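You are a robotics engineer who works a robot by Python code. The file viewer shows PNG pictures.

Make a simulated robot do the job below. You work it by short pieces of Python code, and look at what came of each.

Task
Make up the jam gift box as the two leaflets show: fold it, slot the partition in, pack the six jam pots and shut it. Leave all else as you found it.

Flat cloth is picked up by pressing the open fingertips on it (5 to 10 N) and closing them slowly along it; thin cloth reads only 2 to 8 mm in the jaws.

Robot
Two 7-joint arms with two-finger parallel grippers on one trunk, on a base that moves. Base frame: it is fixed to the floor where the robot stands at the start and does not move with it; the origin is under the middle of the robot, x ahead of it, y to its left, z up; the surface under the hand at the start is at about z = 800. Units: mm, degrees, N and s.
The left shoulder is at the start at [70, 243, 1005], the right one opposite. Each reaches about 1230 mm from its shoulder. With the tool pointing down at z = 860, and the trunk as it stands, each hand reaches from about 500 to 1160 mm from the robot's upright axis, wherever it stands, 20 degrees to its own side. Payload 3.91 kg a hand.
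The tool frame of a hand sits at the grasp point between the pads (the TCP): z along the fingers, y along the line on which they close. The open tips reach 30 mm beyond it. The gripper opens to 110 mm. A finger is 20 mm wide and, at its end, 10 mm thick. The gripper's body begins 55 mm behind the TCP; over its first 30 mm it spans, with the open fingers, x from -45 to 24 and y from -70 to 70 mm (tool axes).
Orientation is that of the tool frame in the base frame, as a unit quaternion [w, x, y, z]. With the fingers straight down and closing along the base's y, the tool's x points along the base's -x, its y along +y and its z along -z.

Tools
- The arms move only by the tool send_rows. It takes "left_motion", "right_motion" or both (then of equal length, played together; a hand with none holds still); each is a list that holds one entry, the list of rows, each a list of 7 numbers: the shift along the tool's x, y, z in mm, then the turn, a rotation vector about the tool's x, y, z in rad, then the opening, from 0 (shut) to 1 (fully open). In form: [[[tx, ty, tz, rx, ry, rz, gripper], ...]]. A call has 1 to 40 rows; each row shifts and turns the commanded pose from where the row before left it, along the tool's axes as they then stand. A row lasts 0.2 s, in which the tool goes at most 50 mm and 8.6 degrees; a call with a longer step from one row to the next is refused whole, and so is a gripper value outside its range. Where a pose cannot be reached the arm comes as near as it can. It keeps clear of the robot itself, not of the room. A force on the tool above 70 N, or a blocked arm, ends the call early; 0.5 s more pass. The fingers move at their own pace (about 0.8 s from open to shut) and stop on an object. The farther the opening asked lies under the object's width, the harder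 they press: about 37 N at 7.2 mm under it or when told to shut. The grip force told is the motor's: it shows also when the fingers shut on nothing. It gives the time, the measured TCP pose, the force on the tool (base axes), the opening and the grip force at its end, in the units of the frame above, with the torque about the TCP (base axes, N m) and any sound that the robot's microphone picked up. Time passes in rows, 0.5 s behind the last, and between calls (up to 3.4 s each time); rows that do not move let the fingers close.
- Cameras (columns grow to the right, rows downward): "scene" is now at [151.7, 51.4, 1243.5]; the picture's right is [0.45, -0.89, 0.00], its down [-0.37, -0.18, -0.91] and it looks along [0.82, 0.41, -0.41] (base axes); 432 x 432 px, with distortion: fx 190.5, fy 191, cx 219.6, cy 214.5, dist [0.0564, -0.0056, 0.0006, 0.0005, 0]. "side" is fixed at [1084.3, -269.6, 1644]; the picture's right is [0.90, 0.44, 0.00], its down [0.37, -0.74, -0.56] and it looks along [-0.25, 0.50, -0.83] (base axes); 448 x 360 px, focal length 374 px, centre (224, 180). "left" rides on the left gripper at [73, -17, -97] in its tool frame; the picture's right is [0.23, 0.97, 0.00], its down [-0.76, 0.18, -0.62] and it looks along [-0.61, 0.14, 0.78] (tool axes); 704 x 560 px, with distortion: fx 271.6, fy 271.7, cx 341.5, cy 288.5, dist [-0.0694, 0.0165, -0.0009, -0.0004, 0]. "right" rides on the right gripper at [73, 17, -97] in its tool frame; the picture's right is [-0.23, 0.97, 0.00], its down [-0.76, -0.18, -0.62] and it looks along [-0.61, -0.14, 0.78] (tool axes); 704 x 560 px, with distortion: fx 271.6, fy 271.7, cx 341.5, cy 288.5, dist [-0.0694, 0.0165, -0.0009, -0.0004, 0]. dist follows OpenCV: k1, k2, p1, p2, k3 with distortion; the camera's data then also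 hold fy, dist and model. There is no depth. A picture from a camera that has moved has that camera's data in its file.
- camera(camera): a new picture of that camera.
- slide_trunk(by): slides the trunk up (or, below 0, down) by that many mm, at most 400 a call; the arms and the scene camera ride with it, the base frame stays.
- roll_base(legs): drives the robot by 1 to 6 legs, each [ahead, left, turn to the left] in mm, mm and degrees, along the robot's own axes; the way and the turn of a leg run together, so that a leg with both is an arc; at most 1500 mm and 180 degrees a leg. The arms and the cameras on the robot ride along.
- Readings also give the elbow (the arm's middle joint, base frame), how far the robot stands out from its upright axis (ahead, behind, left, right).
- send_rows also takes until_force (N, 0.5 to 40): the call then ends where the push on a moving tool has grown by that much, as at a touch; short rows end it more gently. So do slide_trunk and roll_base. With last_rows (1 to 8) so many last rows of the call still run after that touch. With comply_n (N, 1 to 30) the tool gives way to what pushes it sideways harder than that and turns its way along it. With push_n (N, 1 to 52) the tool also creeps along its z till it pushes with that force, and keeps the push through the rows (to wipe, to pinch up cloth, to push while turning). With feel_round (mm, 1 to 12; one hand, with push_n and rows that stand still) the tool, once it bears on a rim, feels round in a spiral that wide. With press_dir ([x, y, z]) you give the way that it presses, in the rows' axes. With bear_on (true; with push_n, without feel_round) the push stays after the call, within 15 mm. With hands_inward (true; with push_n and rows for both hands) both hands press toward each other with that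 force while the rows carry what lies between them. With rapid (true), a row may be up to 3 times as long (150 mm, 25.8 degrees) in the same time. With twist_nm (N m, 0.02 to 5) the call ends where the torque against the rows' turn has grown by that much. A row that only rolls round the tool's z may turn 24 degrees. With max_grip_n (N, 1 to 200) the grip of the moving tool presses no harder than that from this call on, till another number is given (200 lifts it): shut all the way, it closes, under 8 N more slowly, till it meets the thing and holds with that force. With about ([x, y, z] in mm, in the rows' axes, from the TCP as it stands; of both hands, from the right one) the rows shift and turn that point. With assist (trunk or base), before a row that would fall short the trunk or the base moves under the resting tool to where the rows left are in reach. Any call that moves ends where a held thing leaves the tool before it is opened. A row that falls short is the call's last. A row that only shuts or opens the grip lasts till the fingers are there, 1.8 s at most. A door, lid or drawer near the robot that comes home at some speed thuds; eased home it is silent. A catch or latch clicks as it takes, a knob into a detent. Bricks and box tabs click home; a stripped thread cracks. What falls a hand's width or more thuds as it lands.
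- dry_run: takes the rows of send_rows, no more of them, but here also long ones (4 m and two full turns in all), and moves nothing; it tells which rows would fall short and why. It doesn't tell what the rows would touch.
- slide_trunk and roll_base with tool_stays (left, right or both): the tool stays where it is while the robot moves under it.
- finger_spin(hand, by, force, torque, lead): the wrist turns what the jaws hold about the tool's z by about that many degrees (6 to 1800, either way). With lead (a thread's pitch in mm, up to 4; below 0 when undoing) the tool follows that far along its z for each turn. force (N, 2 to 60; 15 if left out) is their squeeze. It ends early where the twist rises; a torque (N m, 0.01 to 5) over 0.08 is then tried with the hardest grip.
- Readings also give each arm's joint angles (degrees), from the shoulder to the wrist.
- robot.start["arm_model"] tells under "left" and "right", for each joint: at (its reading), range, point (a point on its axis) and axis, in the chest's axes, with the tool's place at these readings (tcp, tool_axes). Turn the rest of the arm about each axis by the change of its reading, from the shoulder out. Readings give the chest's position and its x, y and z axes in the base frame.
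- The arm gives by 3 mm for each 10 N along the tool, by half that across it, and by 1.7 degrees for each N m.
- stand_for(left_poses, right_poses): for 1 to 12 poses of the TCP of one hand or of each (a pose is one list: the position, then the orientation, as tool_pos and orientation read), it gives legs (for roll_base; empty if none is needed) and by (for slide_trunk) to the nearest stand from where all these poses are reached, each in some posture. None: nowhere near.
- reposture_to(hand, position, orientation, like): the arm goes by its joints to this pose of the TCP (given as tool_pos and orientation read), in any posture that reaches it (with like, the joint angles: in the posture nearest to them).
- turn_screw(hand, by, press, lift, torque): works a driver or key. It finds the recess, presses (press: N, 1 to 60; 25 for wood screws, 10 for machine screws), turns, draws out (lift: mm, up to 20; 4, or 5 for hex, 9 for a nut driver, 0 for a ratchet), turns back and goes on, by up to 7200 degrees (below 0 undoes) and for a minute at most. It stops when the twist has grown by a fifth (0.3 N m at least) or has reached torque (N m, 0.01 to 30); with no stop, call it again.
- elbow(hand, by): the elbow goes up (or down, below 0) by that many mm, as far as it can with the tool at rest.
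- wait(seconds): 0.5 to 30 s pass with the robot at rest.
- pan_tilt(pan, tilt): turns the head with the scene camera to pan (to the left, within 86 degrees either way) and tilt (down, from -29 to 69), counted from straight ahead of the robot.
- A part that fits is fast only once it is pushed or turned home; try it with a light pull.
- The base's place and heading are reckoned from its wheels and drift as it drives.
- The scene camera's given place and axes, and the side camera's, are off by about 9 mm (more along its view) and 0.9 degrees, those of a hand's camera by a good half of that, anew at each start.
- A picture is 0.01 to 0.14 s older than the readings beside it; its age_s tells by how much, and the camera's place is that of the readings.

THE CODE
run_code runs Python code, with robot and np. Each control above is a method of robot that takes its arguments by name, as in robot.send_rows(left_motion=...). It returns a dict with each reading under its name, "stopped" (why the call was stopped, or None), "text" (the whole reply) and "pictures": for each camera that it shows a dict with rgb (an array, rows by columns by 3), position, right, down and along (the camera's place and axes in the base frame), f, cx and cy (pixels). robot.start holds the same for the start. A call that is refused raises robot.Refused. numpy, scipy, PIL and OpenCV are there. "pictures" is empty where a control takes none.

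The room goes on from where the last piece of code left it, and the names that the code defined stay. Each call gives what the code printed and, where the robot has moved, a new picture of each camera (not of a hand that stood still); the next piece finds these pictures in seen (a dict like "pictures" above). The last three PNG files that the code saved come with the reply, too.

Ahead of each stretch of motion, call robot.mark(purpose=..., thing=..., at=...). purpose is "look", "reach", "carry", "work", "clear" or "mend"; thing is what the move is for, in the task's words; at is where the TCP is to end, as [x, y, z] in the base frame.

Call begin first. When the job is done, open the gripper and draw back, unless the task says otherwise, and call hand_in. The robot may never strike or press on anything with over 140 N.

Request:
begin()

```text
The code runs in /workdir/runs/start0.
time: 0.0
left_tool_pos: [445.2, 538.3, 948.4]
left_orientation: [-0.002, 0.001, 1.0, 0.0]
left_ft_force: [0.5, 1.0, -0.9]
left_moment: [0.02, 0.03, -0.02]
left_opening: 109.8
left_gripper_force: 0.1
left_joint angles: [-23.1, 78.4, 49.1, 132.3, 99.2, -115.8, 37.4]
left_elbow: [58.9, 774.2, 919.5]
right_tool_pos: [538.3, 59.7, 949.4]
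right_orientation: [-0.001, 0.0, 1.0, -0.001]
right_ft_force: [0.2, 0.2, -0.1]
right_moment: [0.03, 0.01, 0.02]
right_opening: 109.8
right_gripper_force: 0.0
right_joint angles: [83.2, 21.4, -66.2, 122.5, 95.9, -111.2, 100.9]
right_elbow: [582.5, -408.9, 958.0]
trunk travel left (down, up): [-450.0, 490.0]
robot x, y, heading: [4.1, -0.2, 0.1]
stands out: [662.0, 270.0, 871.0, 490.0]
chest position: [7.3, 4.2, 1005.1]
chest axes: [[1.0, 0.0, -0.0069], [0.0, 1.0, -0.0038], [0.0069, 0.0038, 1.0]]
head pan, tilt: [26.5, 23.7]
at 0 s; pictures: scene, right, left, side
```

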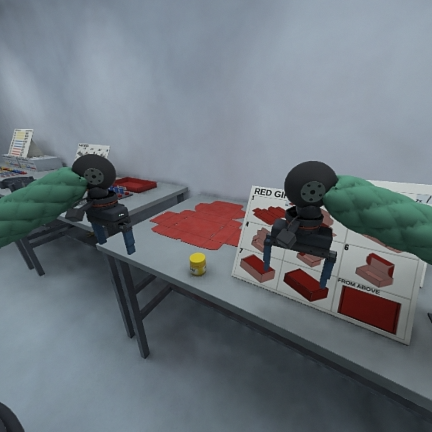

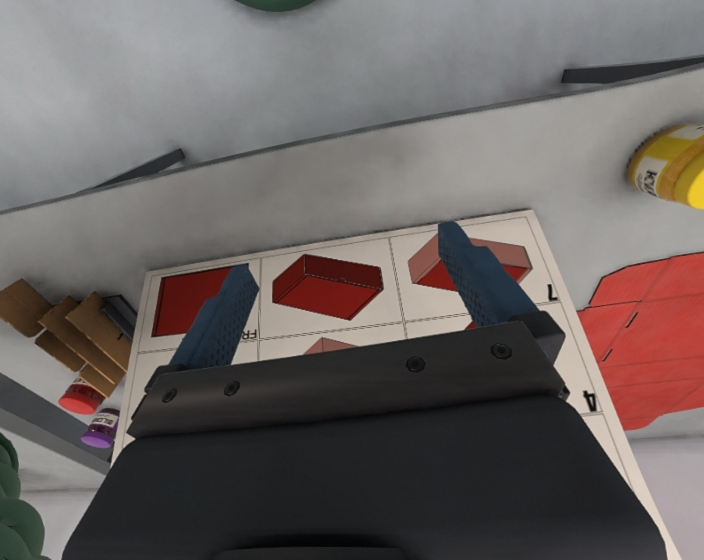

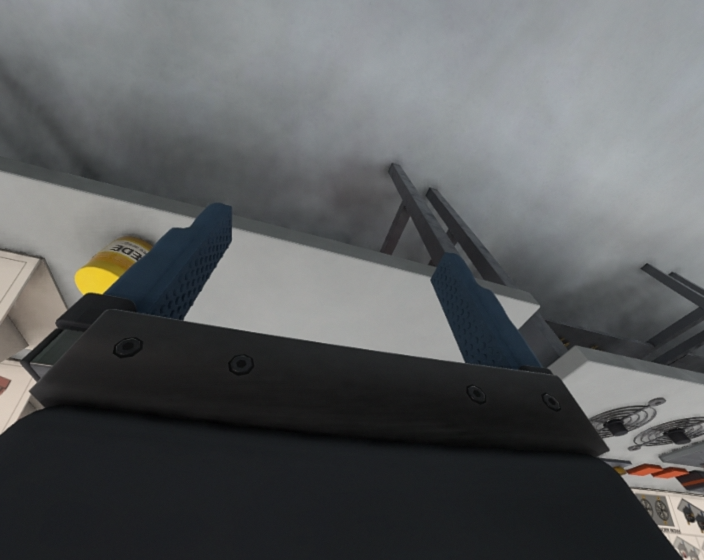

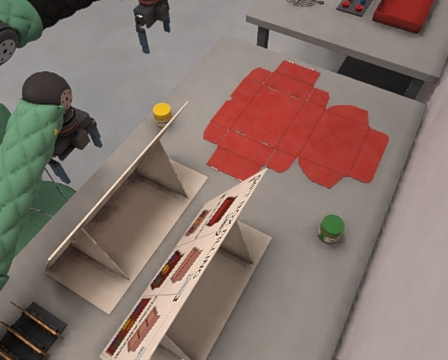

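```python
import cv2, numpy as np
from PIL import Image
print(robot.start.keys())
for k,v in robot.start['pictures'].items():
    print(k, {a:(b if a!='rgb' else b.shape) for a,b in v.items()})
def save(name, rgb, s=1, crop=None):
    im = rgb
    if crop is not None:
        x0,y0,x1,y1 = crop
        im = im[y0:y1, x0:x1]
    if s!=1:
        im = cv2.resize(im, None, fx=s, fy=s, interpolation=cv2.INTER_CUBIC)
    Image.fromarray(im).save(name)
P=robot.start['pictures']
save('a.png', P['scene']['rgb'], 3)
save('b.png', P['side']['rgb'], 3)
print(robot.start['arm_model'])
```

```text
dict_keys(['stopped', 'text', 'time', 'left_tool_pos', 'left_orientation', 'left_ft_force', 'left_moment', 'left_opening', 'left_gripper_force', 'left_joint angles', 'left_elbow', 'right_tool_pos', 'right_orientation', 'right_ft_force', 'right_moment', 'right_opening', 'right_gripper_force', 'right_joint angles', 'right_elbow', 'trunk travel left (down, up)', 'robot x, y, heading', 'stands out', 'chest position', 'chest axes', 'head pan, tilt', 'pictures', 'arm_model'])
scene {'position': array([ 151.7,   51.4, 1243.5]), 'right': array([ 4.466e-01, -8.947e-01,  4.000e-04]), 'down': array([-0.3655, -0.1828, -0.9127]), 'along': array([ 0.8167,  0.4074, -0.4087]), 'f': 190.5, 'cx': 219.6, 'cy': 214.5, 'fy': 191.0, 'dist': array([ 0.0564, -0.0056,  0.0006,  0.0005,  0.    ]), 'model': 'radial', 'age_s': 0.027, 'rgb': (432, 432, 3)}
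right {'position': array([ 466.3,   74.7, 1046.5]), 'right': array([ 0.2281,  0.9737, -0.0029]), 'down': array([ 0.762 , -0.1766,  0.623 ]), 'along': array([ 0.6061, -0.1444, -0.7822]), 'f': 271.6, 'cx': 341.5, 'cy': 288.5, 'fy': 271.7, 'dist': array([-0.0694,  0.0165, -0.0009, -0.0004,  0.    ]), 'model': 'radial', 'age_s': 0.033, 'rgb': (560, 704, 3)}
left {'position': array([ 373.1,  521.6, 1046.4]), 'right': array([-0.2259,  0.9742, -0.0016]), 'down': array([0.7618, 0.1777, 0.6229]), 'along': array([ 0.6071,  0.1395, -0.7823]), 'f': 271.6, 'cx': 341.5, 'cy': 288.5, 'fy': 271.7, 'dist': array([-0.0694,  0.0165, -0.0009, -0.0004,  0.    ]), 'model': 'radial', 'age_s': 0.034, 'rgb': (560, 704, 3)}
side {'position': array([1084.3, -269.6, 1644. ]), 'right': array([0.8959, 0.4442, 0.    ]), 'down': array([ 0.3675, -0.7414, -0.5615]), 'along': array([-0.2494,  0.5031, -0.8275]), 'f': 373.7, 'cx': 224.0, 'cy': 180.0, 'age_s': 0.072, 'rgb': (360, 448, 3)}
{'left': {'at': [-23.07, 78.42, 49.07, 132.35, 99.18, -115.8, 37.37], 'range': [[-66.0, 170.0], [-23.0, 147.0], [-147.0, 147.0], [2.0, 144.0], [-164.0, 164.0], [-115.0, 115.0], [-172.0, 172.0]], 'point': [[63.1, 152.0, 1.8], [63.1, 238.6, 2.1], [50.5, 397.7, -27.3], [54.2, 774.4, -80.0], [187.8, 717.2, -3.8], [428.7, 530.7, 145.7], [429.4, 531.1, 90.7]], 'axis': [[0.0, -1.0, -0.0038], [0.9227, 0.0015, -0.3856], [0.0774, -0.9804, 0.1814], [0.4496, -0.1281, -0.884], [-0.7098, 0.5496, -0.4406], [-0.607, -0.7946, -0.0132], [-0.0128, -0.0068, 0.9999]], 'slides': [False, False, False, False, False, False, False], 'tcp': [431.1, 532.0, -44.2], 'tool_axes': [[-0.9999, 0.0001, -0.0128], [0.0, 1.0, 0.0068], [0.0128, 0.0068, -0.9999]]}, 'right': {'at': [83.21, 21.4, -66.22, 122.52, 95.86, -111.24, 100.88], 'range': [[-66.0, 170.0], [-23.0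, 147.0], [-147.0, 147.0], [2.0, 144.0], [-164.0, 164.0], [-115.0, 115.0], [-172.0, 172.0]], 'point': [[63.1, -159.7, 0.6], [63.1, -246.4, 0.2], [213.2, -305.5, -16.8], [577.5, -411.9, -43.0], [585.2, -260.4, 19.5], [524.1, 49.6, 143.7], [524.8, 49.9, 88.7]], 'axis': [[0.0, -1.0, -0.0038], [-0.1114, 0.0038, -0.9938], [0.9253, -0.3644, -0.1051], [-0.0443, -0.379, 0.9243], [-0.1799, 0.9131, 0.3658], [0.9821, 0.188, 0.0137], [0.0127, 0.0064, -0.9999]], 'slides': [False, False, False, False, False, False, False], 'tcp': [526.6, 50.8, -46.3], 'tool_axes': [[-0.9999, 0.0008, -0.0127], [0.0007, 1.0, 0.0064], [0.0127, 0.0064, -0.9999]]}}
at 0 s; pictures: a.png, b.png
```

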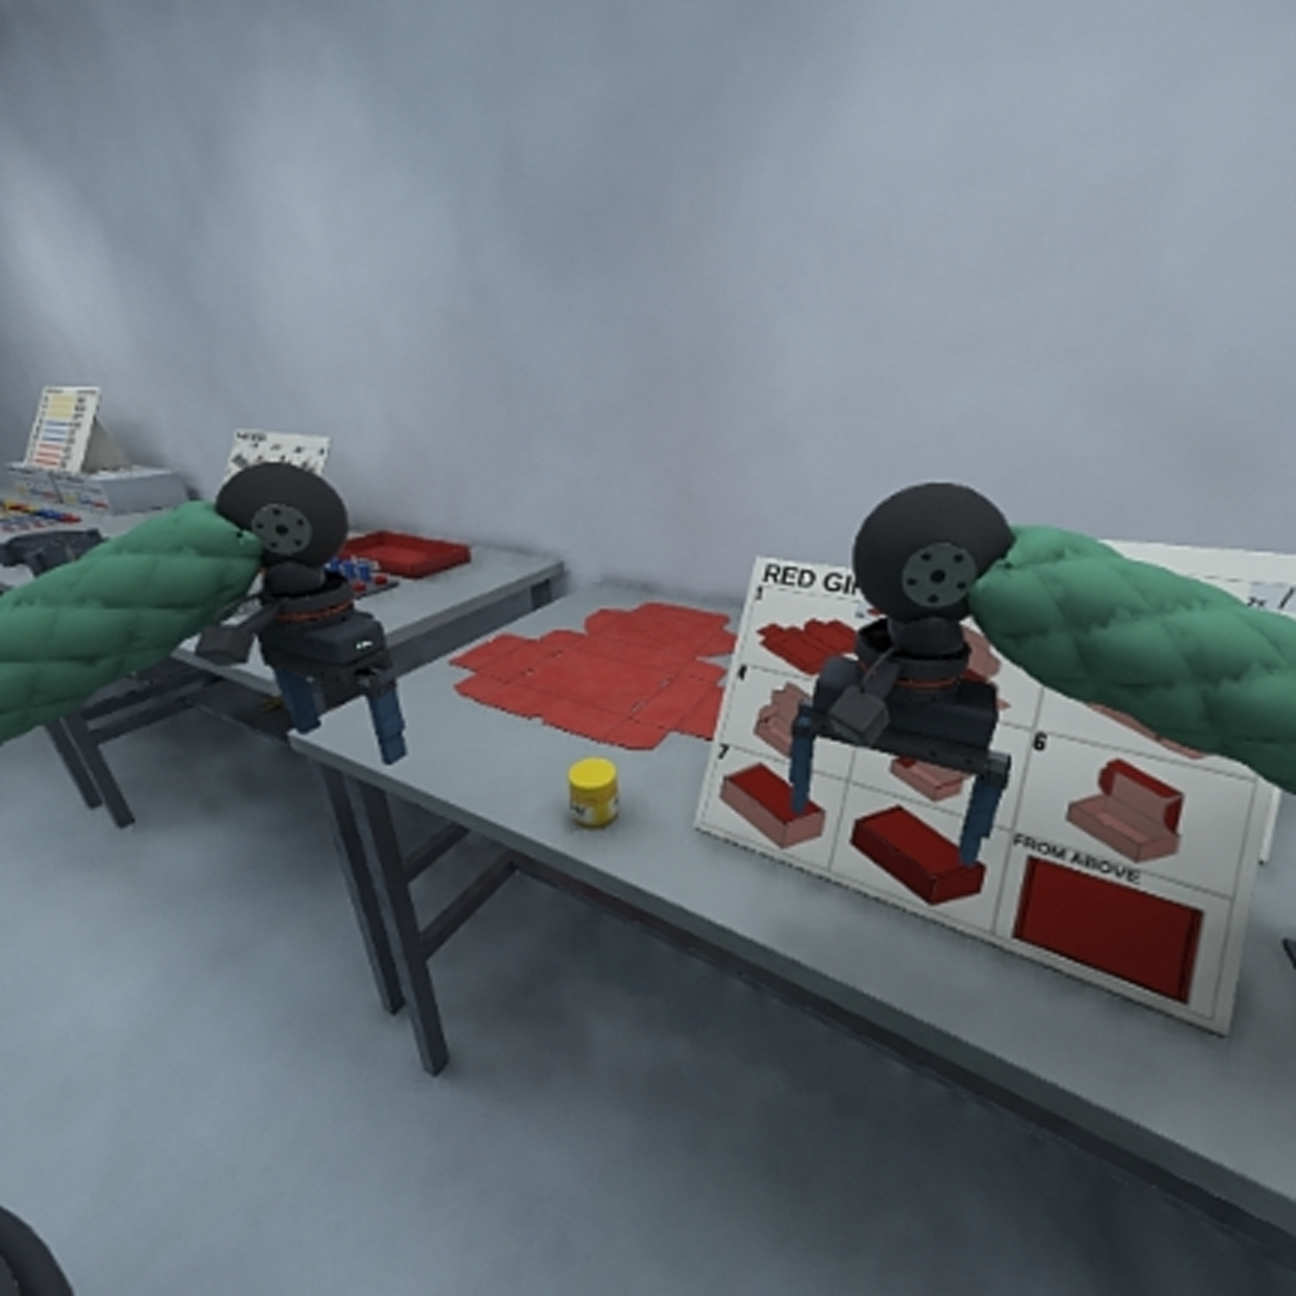

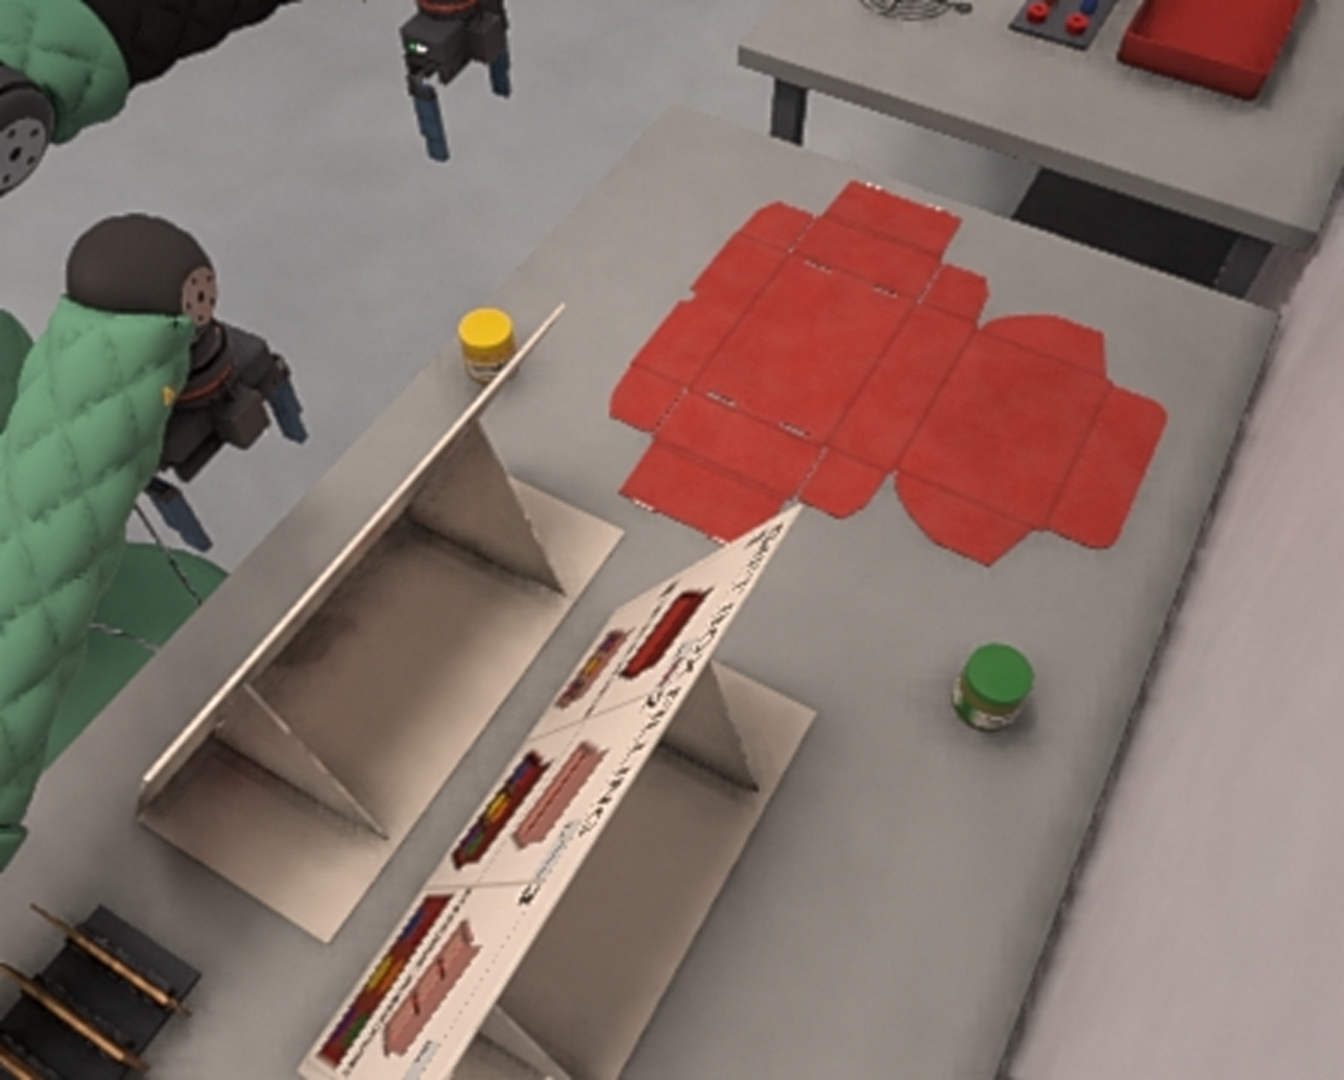

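```python
from scipy.spatial.transform import Rotation as Rot
def q2R(q):
    return Rot.from_quat([q[1],q[2],q[3],q[0]]).as_matrix()
def R2q(R):
    q=Rot.from_matrix(R).as_quat(); return [q[3],q[0],q[1],q[2]]
def Kmat(c):
    return np.array([[c['f'],0,c['cx']],[0,c.get('fy',c['f']),c['cy']],[0,0,1.]])
def cdist(c):
    return np.array(c.get('dist',np.zeros(5)),float)
def camR(c):
    R=np.array([c['right'],c['down'],c['along']],float).T
    U,S,Vt=np.linalg.svd(R); return U@Vt
def ray(c,uv):
    uv=np.array(uv,float).reshape(-1,1,2)
    n=cv2.undistortPointsIter(uv,Kmat(c),cdist(c),None,None,(cv2.TERM_CRITERIA_COUNT|cv2.TERM_CRITERIA_EPS,100,1e-9)).reshape(-1,2)
    d=np.c_[n,np.ones(len(n))]@camR(c).T
    return d/np.linalg.norm(d,axis=1,keepdims=True)
def onz(c,uv,z=800):
    d=ray(c,uv); p=np.array(c['position'],float)
    t=(z-p[2])/d[:,2]
    return p+d*t[:,None]
def proj(c,X):
    X=np.array(X,float).reshape(-1,3)
    Y=(X-np.array(c['position']))@camR(c)
    uv,_=cv2.projectPoints(Y,np.zeros(3),np.zeros(3),Kmat(c),cdist(c))
    return uv.reshape(-1,2)
def tri(obs):
    A=np.zeros((3,3));b=np.zeros(3)
    for c,uv in obs:
        d=ray(c,uv)[0];M=np.eye(3)-np.outer(d,d);A+=M;b+=M@np.array(c['position'])
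    X=np.linalg.solve(A,b)
    return X,[float(np.linalg.norm(proj(c,X)[0]-np.array(uv))) for c,uv in obs]
np.set_printoptions(precision=1,suppress=True)
P0=robot.start['pictures']
robot.mark(purpose='look',thing='jam pots, partition and leaflets',at=[538,60,949])
r=robot.pan_tilt(pan=-25,tilt=28)
print(r['text'])
r=robot.camera(camera='scene')
S1=r['pictures']['scene']
save('a.png',S1['rgb'],3)
```

```text
time: 1.6
left_tool_pos: [444.3, 539.7, 949.7]
left_orientation: [-0.002, 0.001, 1.0, -0.001]
left_ft_force: [0.0, 0.7, -0.4]
left_moment: [-0.02, 0.02, 0.0]
left_opening: 109.8
left_gripper_force: 0.0
left_joint angles: [-23.1, 78.4, 49.1, 132.2, 99.2, -115.8, 37.3]
left_elbow: [58.9, 774.2, 919.5]
right_tool_pos: [538.5, 60.2, 949.0]
right_orientation: [-0.001, 0.0, 1.0, -0.001]
right_ft_force: [-0.1, 0.9, 0.1]
right_moment: [0.01, -0.03, 0.0]
right_opening: 109.8
right_gripper_force: 0.0
right_joint angles: [83.2, 21.3, -66.3, 122.4, 95.9, -111.3, 100.9]
right_elbow: [582.5, -408.9, 958.0]
trunk travel left (down, up): [-450.0, 490.0]
robot x, y, heading: [4.1, -0.2, 0.1]
stands out: [662.0, 270.0, 870.0, 489.0]
chest position: [7.3, 4.1, 1005.1]
chest axes: [[1.0, 0.0, -0.0069], [0.0, 1.0, -0.0038], [0.0069, 0.0038, 1.0]]
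head pan, tilt: [-25.0, 27.9]
at 2 s; pictures: scene, side, a.png
```

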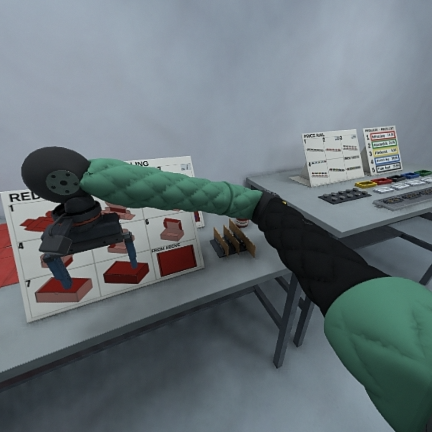

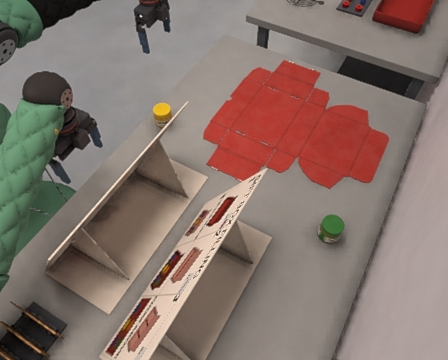

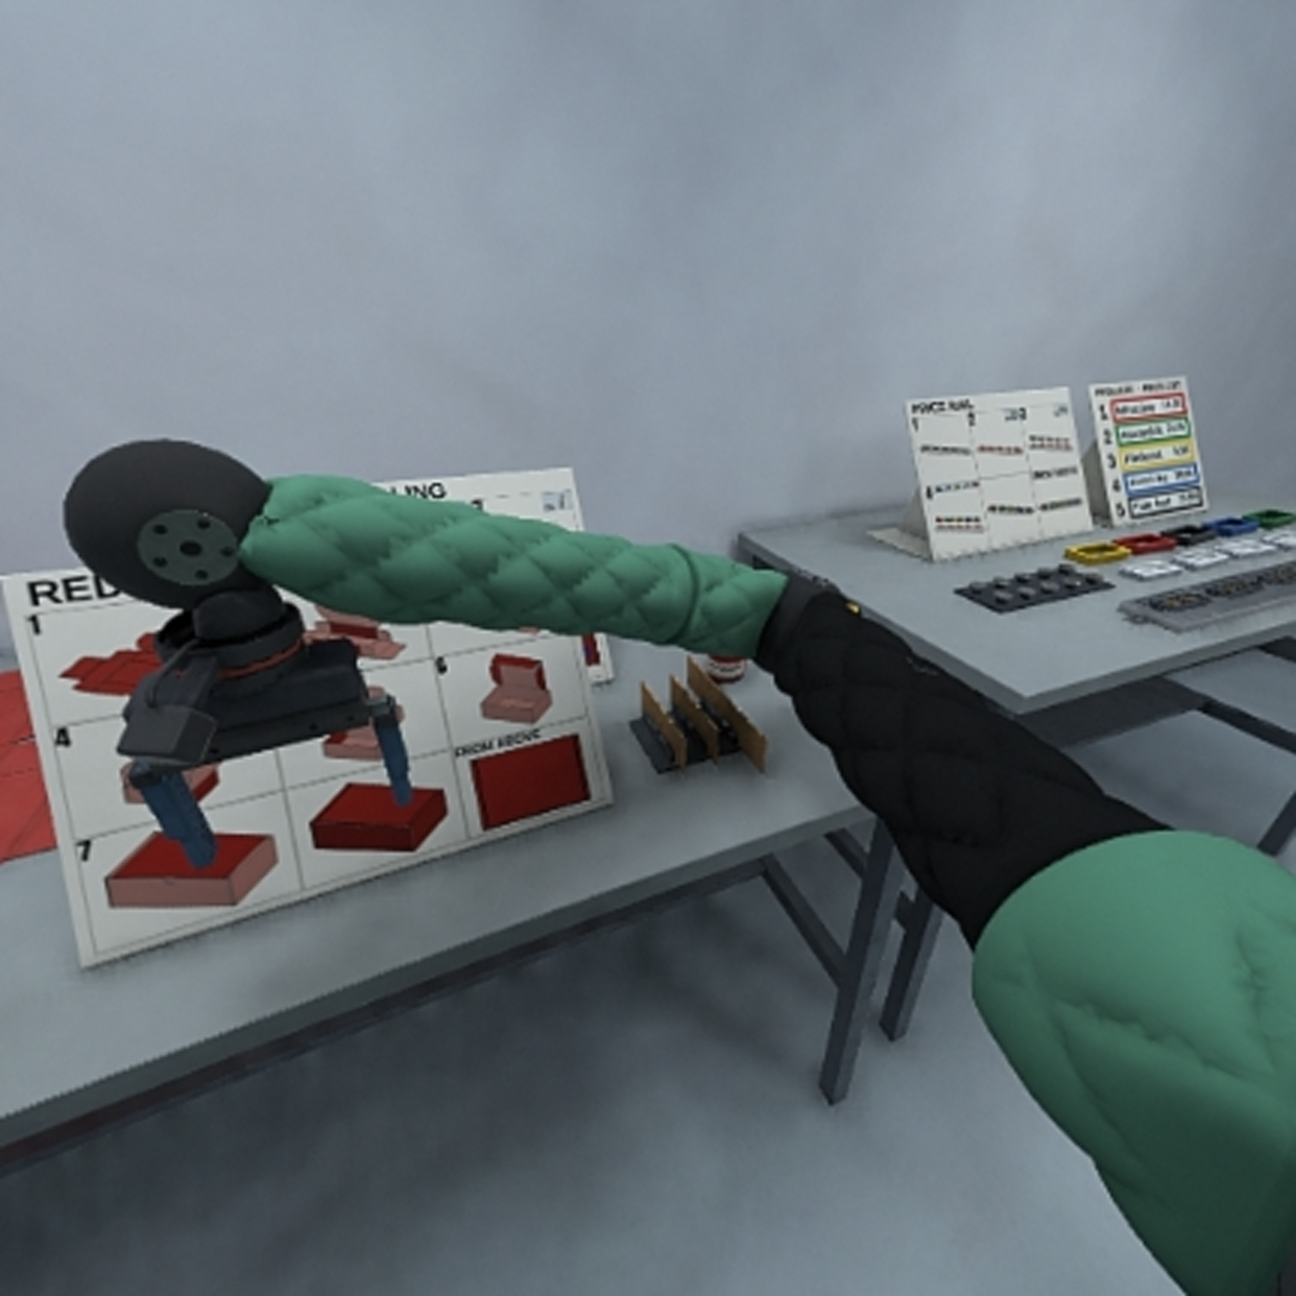

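```python
sd=P0['side']; sc=P0['scene']; rc=P0['right']; lc=P0['left']
def s3(*a): return np.array(a)/3.0-1/3.
print('yellow lid',tri([(sd,s3(487,330)),(sc,s3(593,773))]))
print('leaf1 top left',tri([(sd,s3(563,305)),(sc,s3(755,558))]))
print('leaf1 bottom left',tri([(sc,s3(697,826)),(S1,s3(85,965)),(rc,(533,210))]))
print('leaf1 bottom right',tri([(sc,s3(1228,1033)),(S1,s3(612,802)),(rc,(146,271))]))
print('table corner front left',tri([(sd,s3(676,105)),(sc,s3(292,733))]))
print('blank pts',tri([(sd,s3(855,180)),(sc,s3(450,661))]), tri([(sd,s3(960,216)),(sc,s3(503,634))]))
for n,p in dict(tabfl=(676,105),tabbl=(1276,312),tabb=(1000,1078),tabf=(45,770),l1a=(140,820),l1b=(328,941),l1c=(624,533),l2a=(816,712),l2b=(618,607),l2c=(300,1070),green=(992,710),rack=(200,975),rack2=(102,906),
   b1=(787,254),b2=(915,300),b3=(828,445),b4=(688,388),b5=(978,328),b6=(893,470),b7=(1108,381),b8=(1045,528),b9=(1166,410),b10=(855,180),b11=(960,216),b12=(620,492)).items():
    print(n,onz(sd,s3(*p),800)[0])
print(onz(sd,s3(800,503),1050),onz(sd,s3(148,778),1050),onz(sd,s3(563,305),1050))
save('a.png',rc['rgb'],4,(0,230,220,480))
```

```text
yellow lid (array([578.1, 346. , 861.5]), [0.29775510761755897, 0.2639383593472836])
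leaf1 top left (array([ 748.4,  230.5, 1071. ]), [0.9894067549666091, 0.64050853929725])
leaf1 bottom left (array([603.4, 232.3, 804.5]), [2.107820656970865, 2.425987438998279, 2.6576414777247472])
leaf1 bottom right (array([ 586. , -186.3,  804.2]), [3.6224704593200716, 0.8094913241003154, 5.915598166974806])
table corner front left (array([544.8, 826.2, 798.1]), [0.8872553500169911, 0.766458800335231])
blank pts (array([797. , 782.2, 807.7]), [0.13516561185214082, 0.086853346317073]) (array([925.4, 774. , 810.6]), [0.1617272655296076, 0.09121388935027729])
tabfl [544.  828.6 800. ]
tabbl [1270.7  788.3  800. ]
tabb [1229.  -56.  800.]
tabf [ 478.5 -177.5  800. ]
l1a [ 574.8 -175.9  800. ]
l1b [ 760.8 -185.9  800. ]
l1c [785.9 231.5 800. ]
l2a [1011.2  143.2  800. ]
l2b [817.8 159.6 800. ]
l2c [ 795.3 -265.4  800. ]
green [1140.7  209.4  800. ]
rack [ 692.4 -246.4  800. ]
rack2 [ 594.7 -240.   800. ]
b1 [772.7 641.4 800. ]
b2 [923.1 636.  800. ]
b3 [914.3 410.4 800. ]
b4 [761.  416.3 800. ]
b5 [995.9 625.9 800. ]
b6 [981.1 409.5 800. ]
b7 [1136.   612.7  800. ]
b8 [1129.1  407.9  800. ]
b9 [1196.9  600.   800. ]
b10 [794.2 792.7 800. ]
b11 [923.6 786.4 800. ]
b12 [760.7 271.2 800. ]
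[[ 966.5  155.5 1050. ]] [[ 713.1 -182.7 1050. ]] [[ 737.   245.9 1050. ]]
at 2 s; pictures: a.png
```

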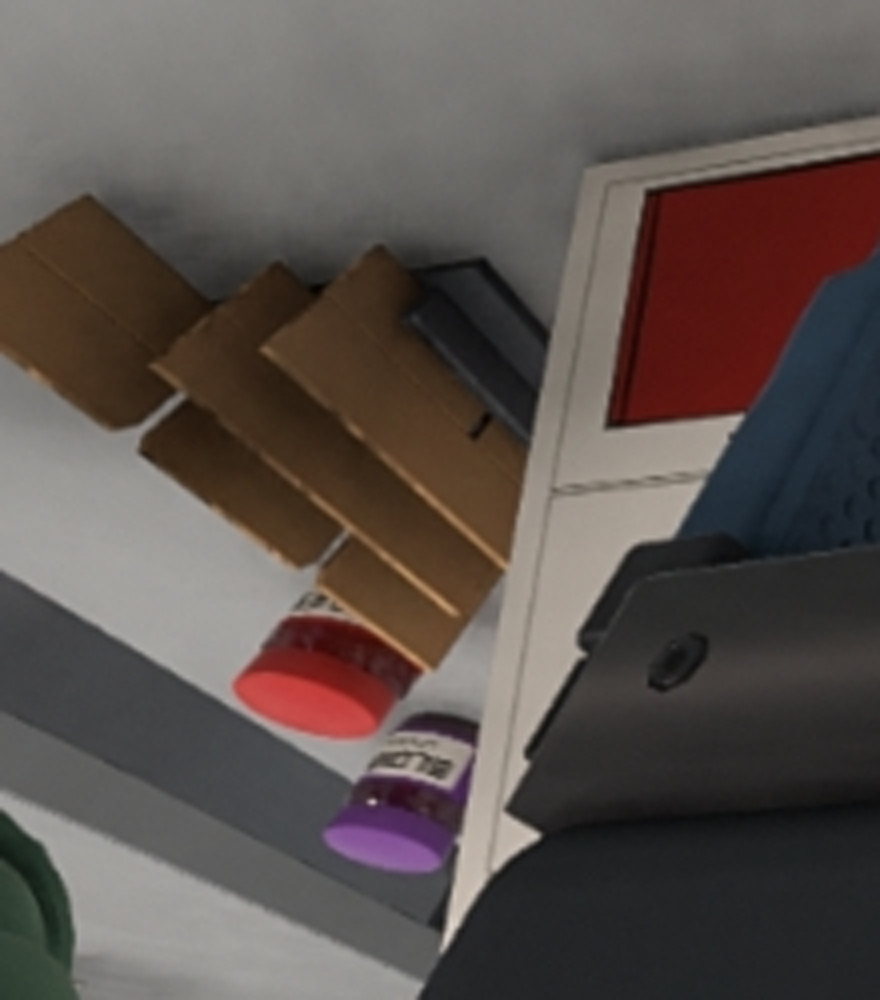

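```python
from scipy.spatial.transform import Slerp
ST={}
def upd(r):
    for k,v in r.items():
        if k not in('pictures','text'): ST[k]=v
    return r
def pose(h): return np.array(ST[h+'_tool_pos'],float), q2R(ST[h+'_orientation'])
def brief(r):
    s='t=%s stopped=%s'%(r.get('time'),r.get('stopped'))
    for h in('left','right'):
        if h+'_tool_pos' in r:
            R=q2R(r[h+'_orientation'])
            s+='\n %s p=%s z=%s y=%s F=%s M=%s open=%s gf=%s J=%s el=%s'%(h,r[h+'_tool_pos'],np.round(R[:,2],3).tolist(),np.round(R[:,1],3).tolist(),r[h+'_ft_force'],r[h+'_moment'],r[h+'_opening'],r[h+'_gripper_force'],r[h+'_joint angles'],r[h+'_elbow'])
    known=('time','left_','right_','trunk travel','robot x','stands out','chest','head pan')
    for l in r['text'].split('\n'):
        if not l.startswith(known) or 'mean' in l: s+='\n # '+l
    print(s)
RD=np.array([[-1,0,0],[0,1,0],[0,0,-1.]])
def Rz(a): return Rot.from_euler('z',a,degrees=True).as_matrix()
def Ry(a): return Rot.from_euler('y',a,degrees=True).as_matrix()
def Rx(a): return Rot.from_euler('x',a,degrees=True).as_matrix()
GR={'left':1.0,'right':1.0}
def poses2rows(p,R,poses):
    rows=[]
    for (p2,R2,g) in poses:
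        t=R.T@(np.array(p2,float)-p); w=Rot.from_matrix(R.T@R2).as_rotvec()
        rows.append([float(x) for x in (*t,*w,min(1,max(0,g)))]); p,R=np.array(p2,float),R2
    return rows
def interp(p,R,g,wps,v=40,w=7,n=None,smooth=True):
    # waypoints (pos,R,g); flowing path, corners rounded a little
    Ps=[np.array(p,float)];Rs=[R];Gs=[g]
    for a in wps:
        Ps.append(np.array(a[0],float) if a[0] is not None else Ps[-1]); Rs.append(a[1] if len(a)>1 and a[1] is not None else Rs[-1]); Gs.append(a[2] if len(a)>2 and a[2] is not None else Gs[-1])
    T=[0]
    for i in range(1,len(Ps)):
        T.append(T[-1]+max(np.linalg.norm(Ps[i]-Ps[i-1])/v,np.degrees(Rot.from_matrix(Rs[i-1].T@Rs[i]).magnitude())/w,1e-3))
    T=np.array(T)
    if n is None: n=int(np.ceil(T[-1]))+(2 if smooth and T[-1]>1.5 else 0)
    n=max(n,1)
    wt=np.ones(n)
    if smooth and n>=4: wt[0]=wt[-1]=0.35; wt[1]=wt[-2]=0.75
    s=np.cumsum(wt)/wt.sum()*T[-1]; s[-1]=T[-1]; s=np.minimum(s,T[-1])
    sl=Slerp(T,Rot.from_matrix(np.array(Rs)))
    Ps=np.array(Ps)
    return [(np.array([np.interp(x,T,Ps[:,k]) for k in range(3)]),sl(x).as_matrix(),float(np.interp(x,T,Gs))) for x in s]
def mkrows(h,wps,v=40,w=7,n=None,hold=0,start=None,smooth=True):
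    p,R=pose(h) if start is None else start
    ps=interp(p,R,GR[h],wps,v,w,n,smooth)
    ps+= [ps[-1]]*hold
    return poses2rows(p,R,ps)
def send(L=None,R=None,quiet=False,**kw):
    a={}
    if L is not None: a['left_motion']=[L]
    if R is not None: a['right_motion']=[R]
    r=upd(robot.send_rows(**a,**kw))
    if L is not None: GR['left']=L[-1][6]
    if R is not None: GR['right']=R[-1][6]
    if not quiet: brief(r)
    return r
def move(h,wps,v=40,w=7,n=None,hold=0,start=None,smooth=True,**kw):
    rows=mkrows(h,wps,v,w,n,hold,start,smooth)
    return send(**{('L' if h=='left' else 'R'):rows},**kw)
def move2(wl,wr,v=40,w=7,hold=0,n=None,**kw):
    if n is None: n=max(len(mkrows('left',wl,v,w)),len(mkrows('right',wr,v,w)))
    return send(L=mkrows('left',wl,v,w,n,hold),R=mkrows('right',wr,v,w,n,hold),**kw)
def dry(h,wps,v=40,w=7,start=None):
    rows=mkrows(h,wps,v,w,start=start)
    r=robot.dry_run(**{h+'_motion':[rows]}); print(len(rows),r['text'])
def cam(c): 
    r=robot.camera(camera=c); return r['pictures'][c]
r=robot.camera(camera='right'); print(r.keys())
upd(robot.start); 
R1=Ry(-40)@RD
print(R1)
camoff={'right':np.array([73,17,-97.]),'left':np.array([73,-17,-97.])}
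p1=np.array([420,45,1100])-R1@camoff['right']; print(p1)
dry('right',[(p1,R1)])
```

```text
dict_keys(['stopped', 'text', 'taken', 'pictures'])
[[-0.8  0.   0.6]
 [ 0.   1.   0. ]
 [-0.6  0.  -0.8]]
[ 538.3   28.  1072.6]
8 every row is in reach
at 2 s; pictures: scene, side
```

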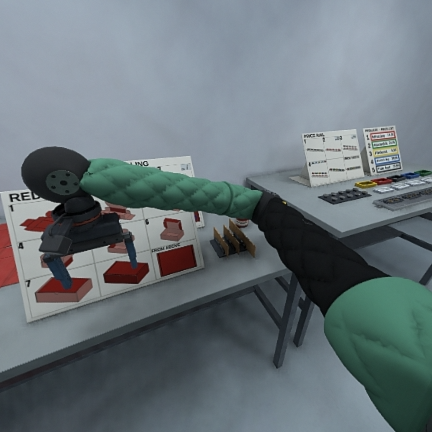

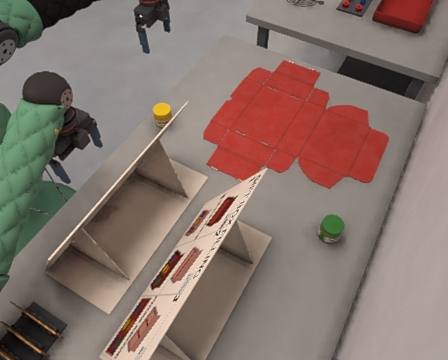

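```python
p1=np.array([385,50,1115])-R1@camoff['right']
robot.mark(purpose='look',thing='first leaflet',at=p1.tolist())
r=move('right',[(p1,R1)])
C1=cam('right')
def rectify(c,o,ex,ey,W,H,s=3):
    # o: top-left 3D corner, ex, ey unit vectors
    u,v=np.meshgrid(np.arange(int(W*s))/s,np.arange(int(H*s))/s)
    X=np.array(o)+u[...,None]*np.array(ex)+v[...,None]*np.array(ey)
    uv=proj(c,X.reshape(-1,3)).reshape(u.shape+(2,)).astype(np.float32)
    return cv2.remap(c['rgb'],uv[...,0],uv[...,1],cv2.INTER_CUBIC)
tl=np.array([748.4,230.5,1071]); bl=np.array([600,236,804.]); br=np.array([580,-186,804.])
ex=(br-bl)/np.linalg.norm(br-bl); ey=(bl-tl); ey-=ex*(ey@ex); ey/=np.linalg.norm(ey)
Image.fromarray(rectify(C1,tl-20*ex-20*ey,ex,ey,470,350,3)).save('a.png')
```

```text
t=4.4 stopped=None
 left p=[444.1, 539.3, 949.4] z=[-0.004, -0.002, -1.0] y=[0.002, 1.0, -0.002] F=[0.4, -0.7, -0.4] M=[-0.03, -0.01, -0.01] open=109.8 gf=0.0 J=[-23.3, 78.6, 49.2, 132.2, 99.3, -115.7, 37.3] el=[58.9, 774.2, 919.5]
 right p=[501.3, 30.9, 1088.6] z=[0.643, -0.003, -0.766] y=[0.003, 1.0, -0.001] F=[0.7, 0.7, 0.6] M=[-0.03, 0.06, 0.0] open=109.8 gf=0.0 J=[119.2, 27.2, -82.4, 135.1, 84.7, -98.7, 106.9] el=[502.3, -459.0, 1251.7]
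 # right joints allow a turn about the tool's z of: [60.0, -280.0]
at 4 s; pictures: scene, right, side, a.png
```

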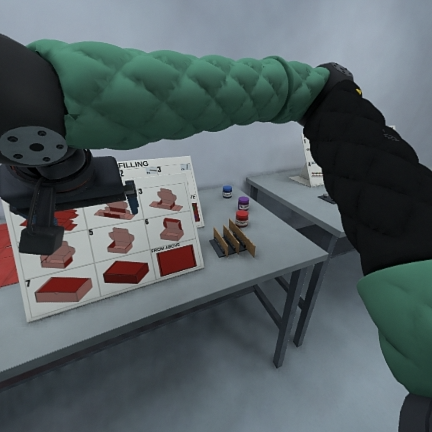

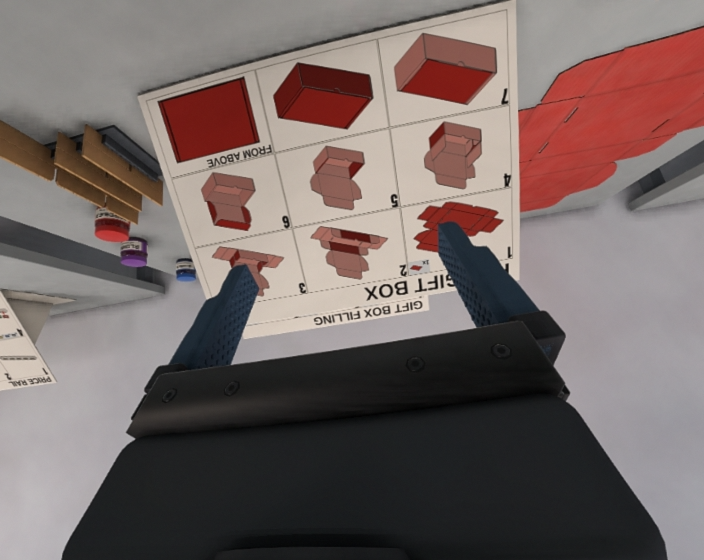

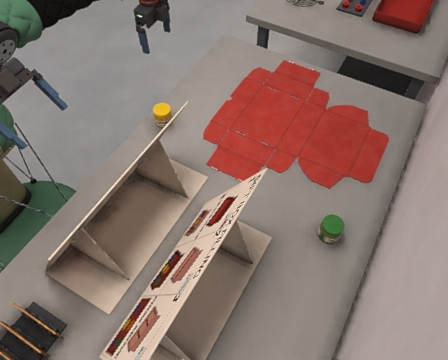

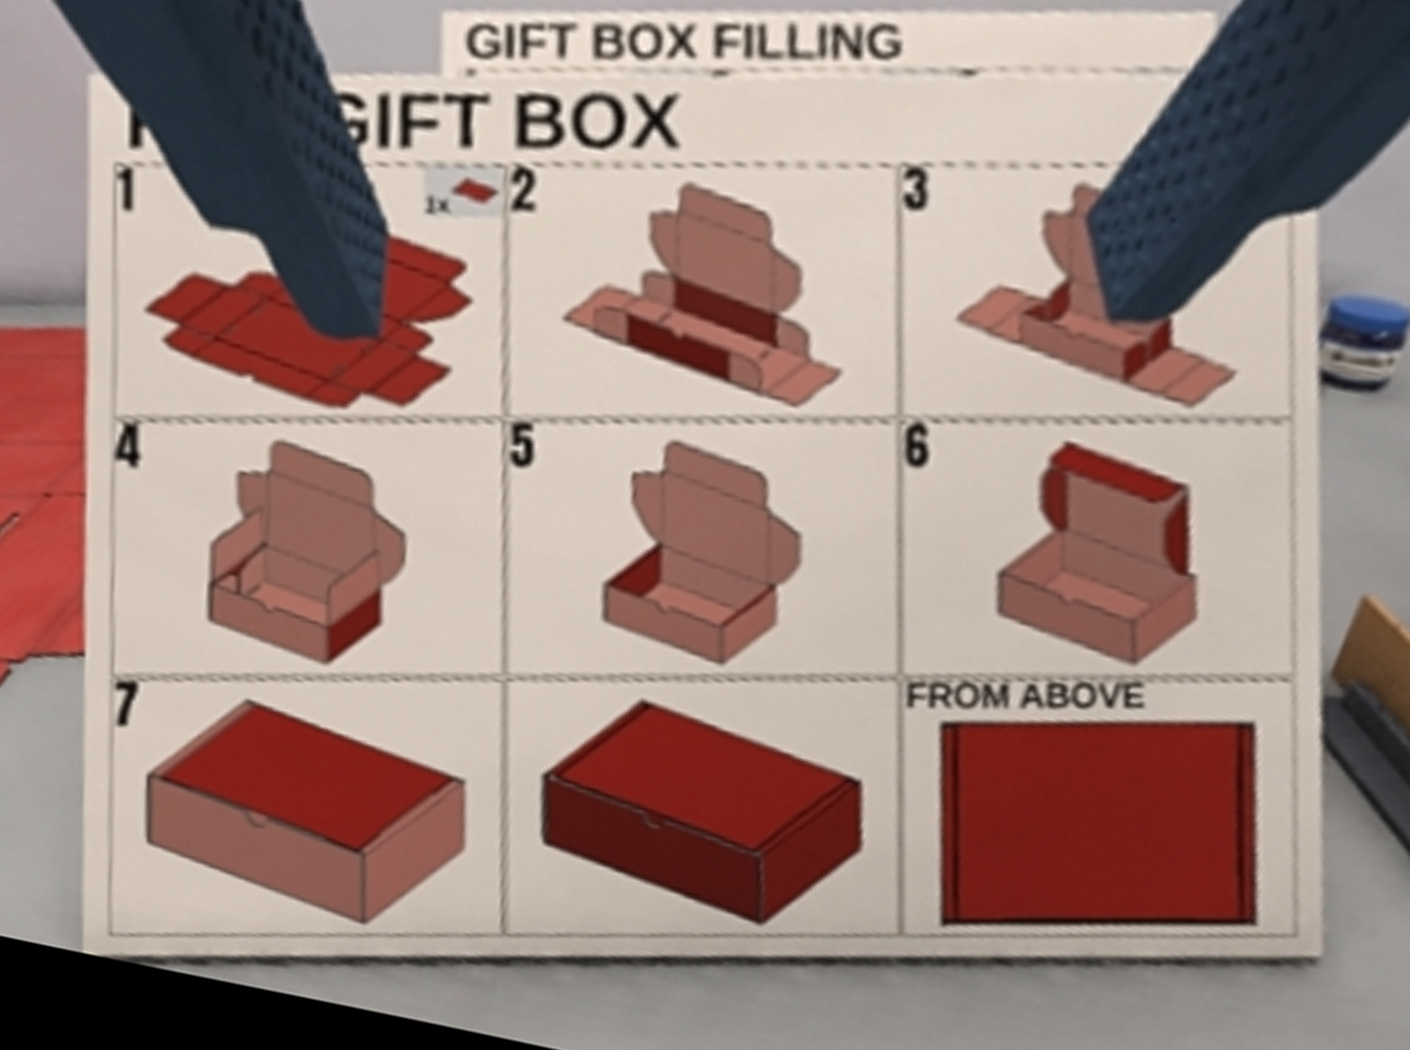

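```python
R2=Ry(-27)@RD
p2=np.array([735,-30,1205])-R2@camoff['right']; print(p2)
wps=[(np.array([640,0,1175]),Ry(-34)@RD),(p2,R2)]
dry('right',wps)
robot.mark(purpose='look',thing='second leaflet',at=p2.tolist())
r=move('right',wps)
C2=cam('right')
bl2=np.array([818,160,804.]); br2=np.array([795,-265,804.]); tl2=bl2+(tl-bl)
Image.fromarray(rectify(C2,tl2-20*ex-20*ey,ex,ey,470,350,3)).save('a.png')
```

```text
[ 844.1  -47.  1151.7]
12 every row is in reach
t=7.3 stopped=None
 left p=[444.2, 539.2, 949.5] z=[-0.004, -0.002, -1.0] y=[0.002, 1.0, -0.002] F=[0.2, 0.3, 0.7] M=[-0.02, 0.0, -0.02] open=109.8 gf=0.1 J=[-23.4, 78.3, 49.3, 132.3, 99.1, -115.8, 37.2] el=[58.5, 777.4, 923.8]
 right p=[846.8, -47.1, 1151.0] z=[0.453, 0.004, -0.891] y=[-0.003, 1.0, 0.003] F=[-0.3, 0.2, 0.1] M=[-0.01, 0.0, -0.03] open=109.8 gf=0.0 J=[111.5, 29.4, -84.7, 92.0, 85.1, -92.3, 62.3] el=[524.0, -474.5, 1186.3]
 # right joints allow a turn about the tool's z of: [110.0, -230.0]
at 7 s; pictures: scene, right, side, a.png
```

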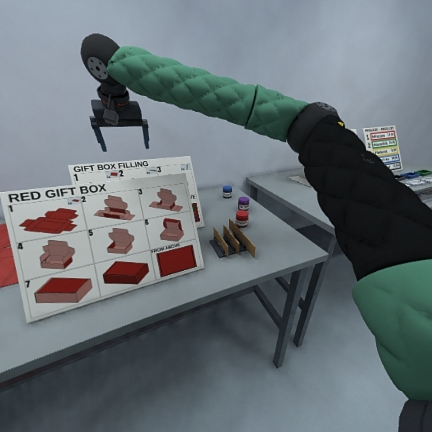

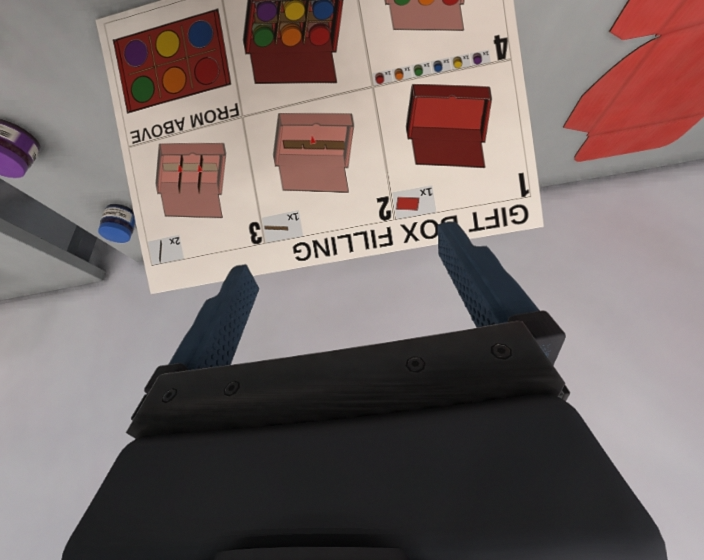

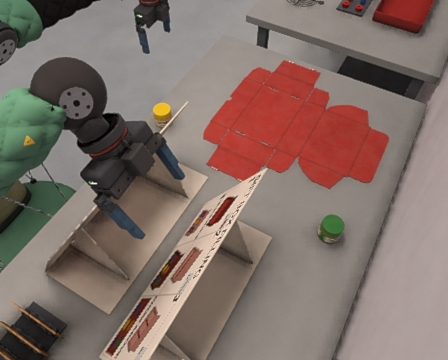

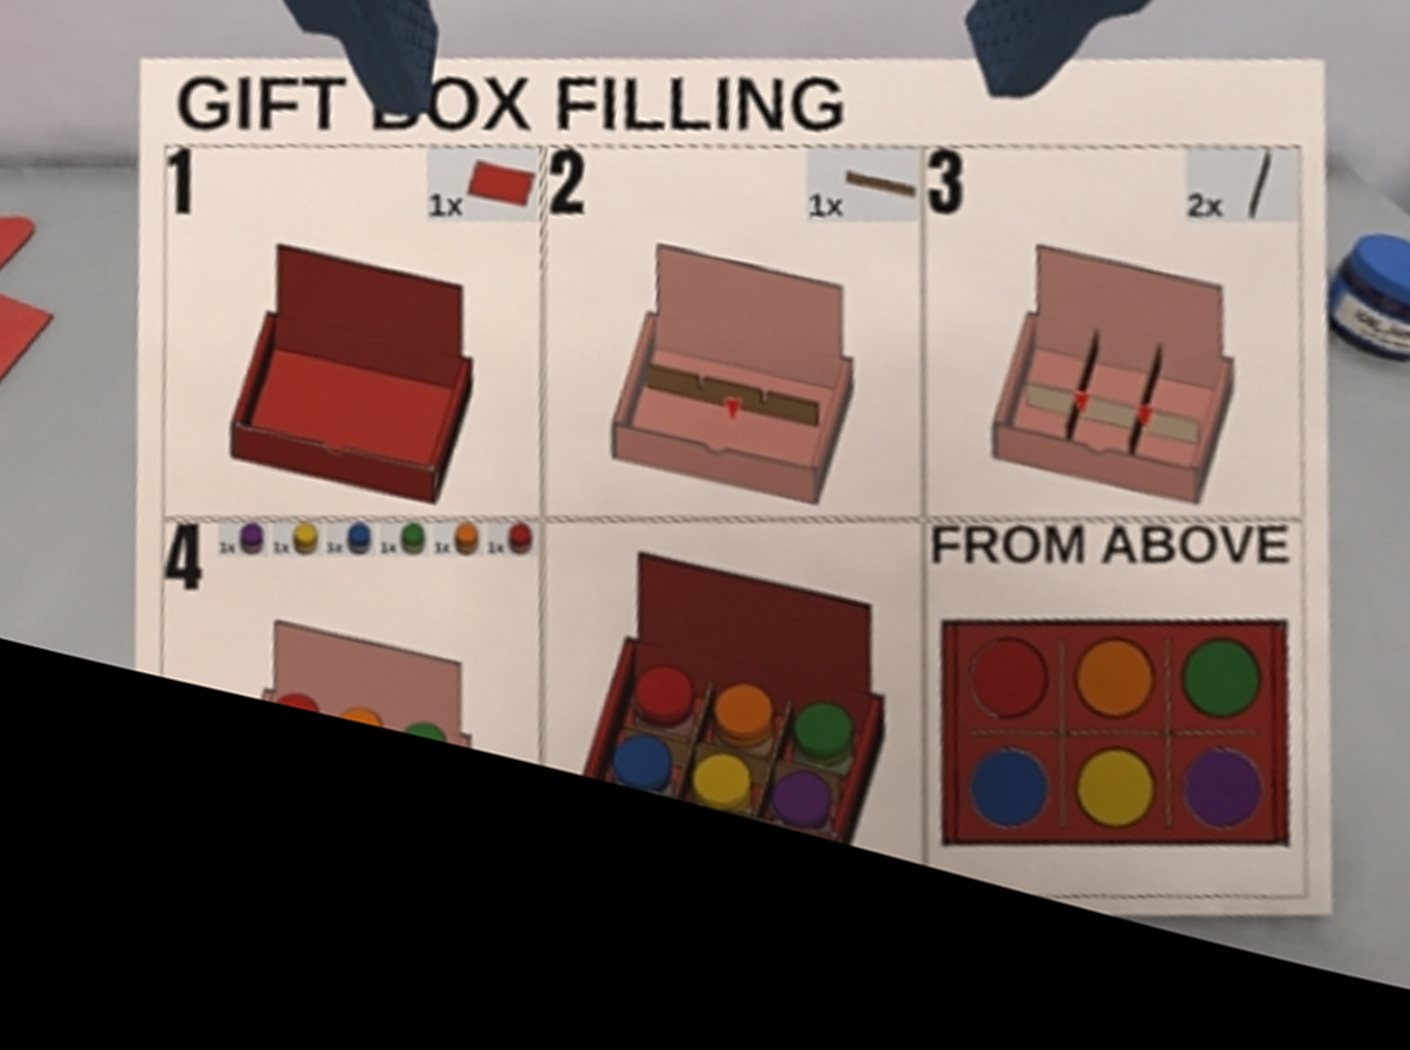

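```python
S2=cam('scene')
robot.mark(purpose='reach',thing='box blank',at=[950,530,1350])
r=upd(robot.slide_trunk(by=200)); 
S3=cam('scene'); 
r=upd(robot.roll_base(legs=[[110,570,0]])); brief(r); print(r['robot x, y, heading'],r['chest position'],r['stands out'])
r=upd(robot.pan_tilt(pan=-3,tilt=48))
S4=cam('scene'); D4=cam('side')
save('a.png',S3['rgb'],3); save('b.png',S4['rgb'],3)
```

```text
t=14.4 stopped=None
 left p=[560.5, 1112.0, 1148.1] z=[-0.002, 0.0, -1.0] y=[0.006, 1.0, -0.0] F=[0.2, 0.2, 0.0] M=[0.0, 0.01, 0.0] open=109.8 gf=0.0 J=[-22.7, 78.3, 49.1, 132.5, 99.5, -116.1, 37.6] el=[180.4, 1355.0, 1116.1]
 right p=[960.7, 524.5, 1352.3] z=[0.455, 0.003, -0.89] y=[0.001, 1.0, 0.004] F=[1.1, -0.7, 0.1] M=[-0.01, 0.04, 0.02] open=109.8 gf=0.0 J=[112.0, 29.6, -85.1, 92.2, 85.5, -92.0, 62.4] el=[637.0, 97.3, 1388.6]
[115.1, 575.9, -0.1] [124.1, 579.1, 1203.0] [868.0, 270.0, 870.0, 558.0]
at 16 s; pictures: scene, right, left, side, a.png, b.png
```

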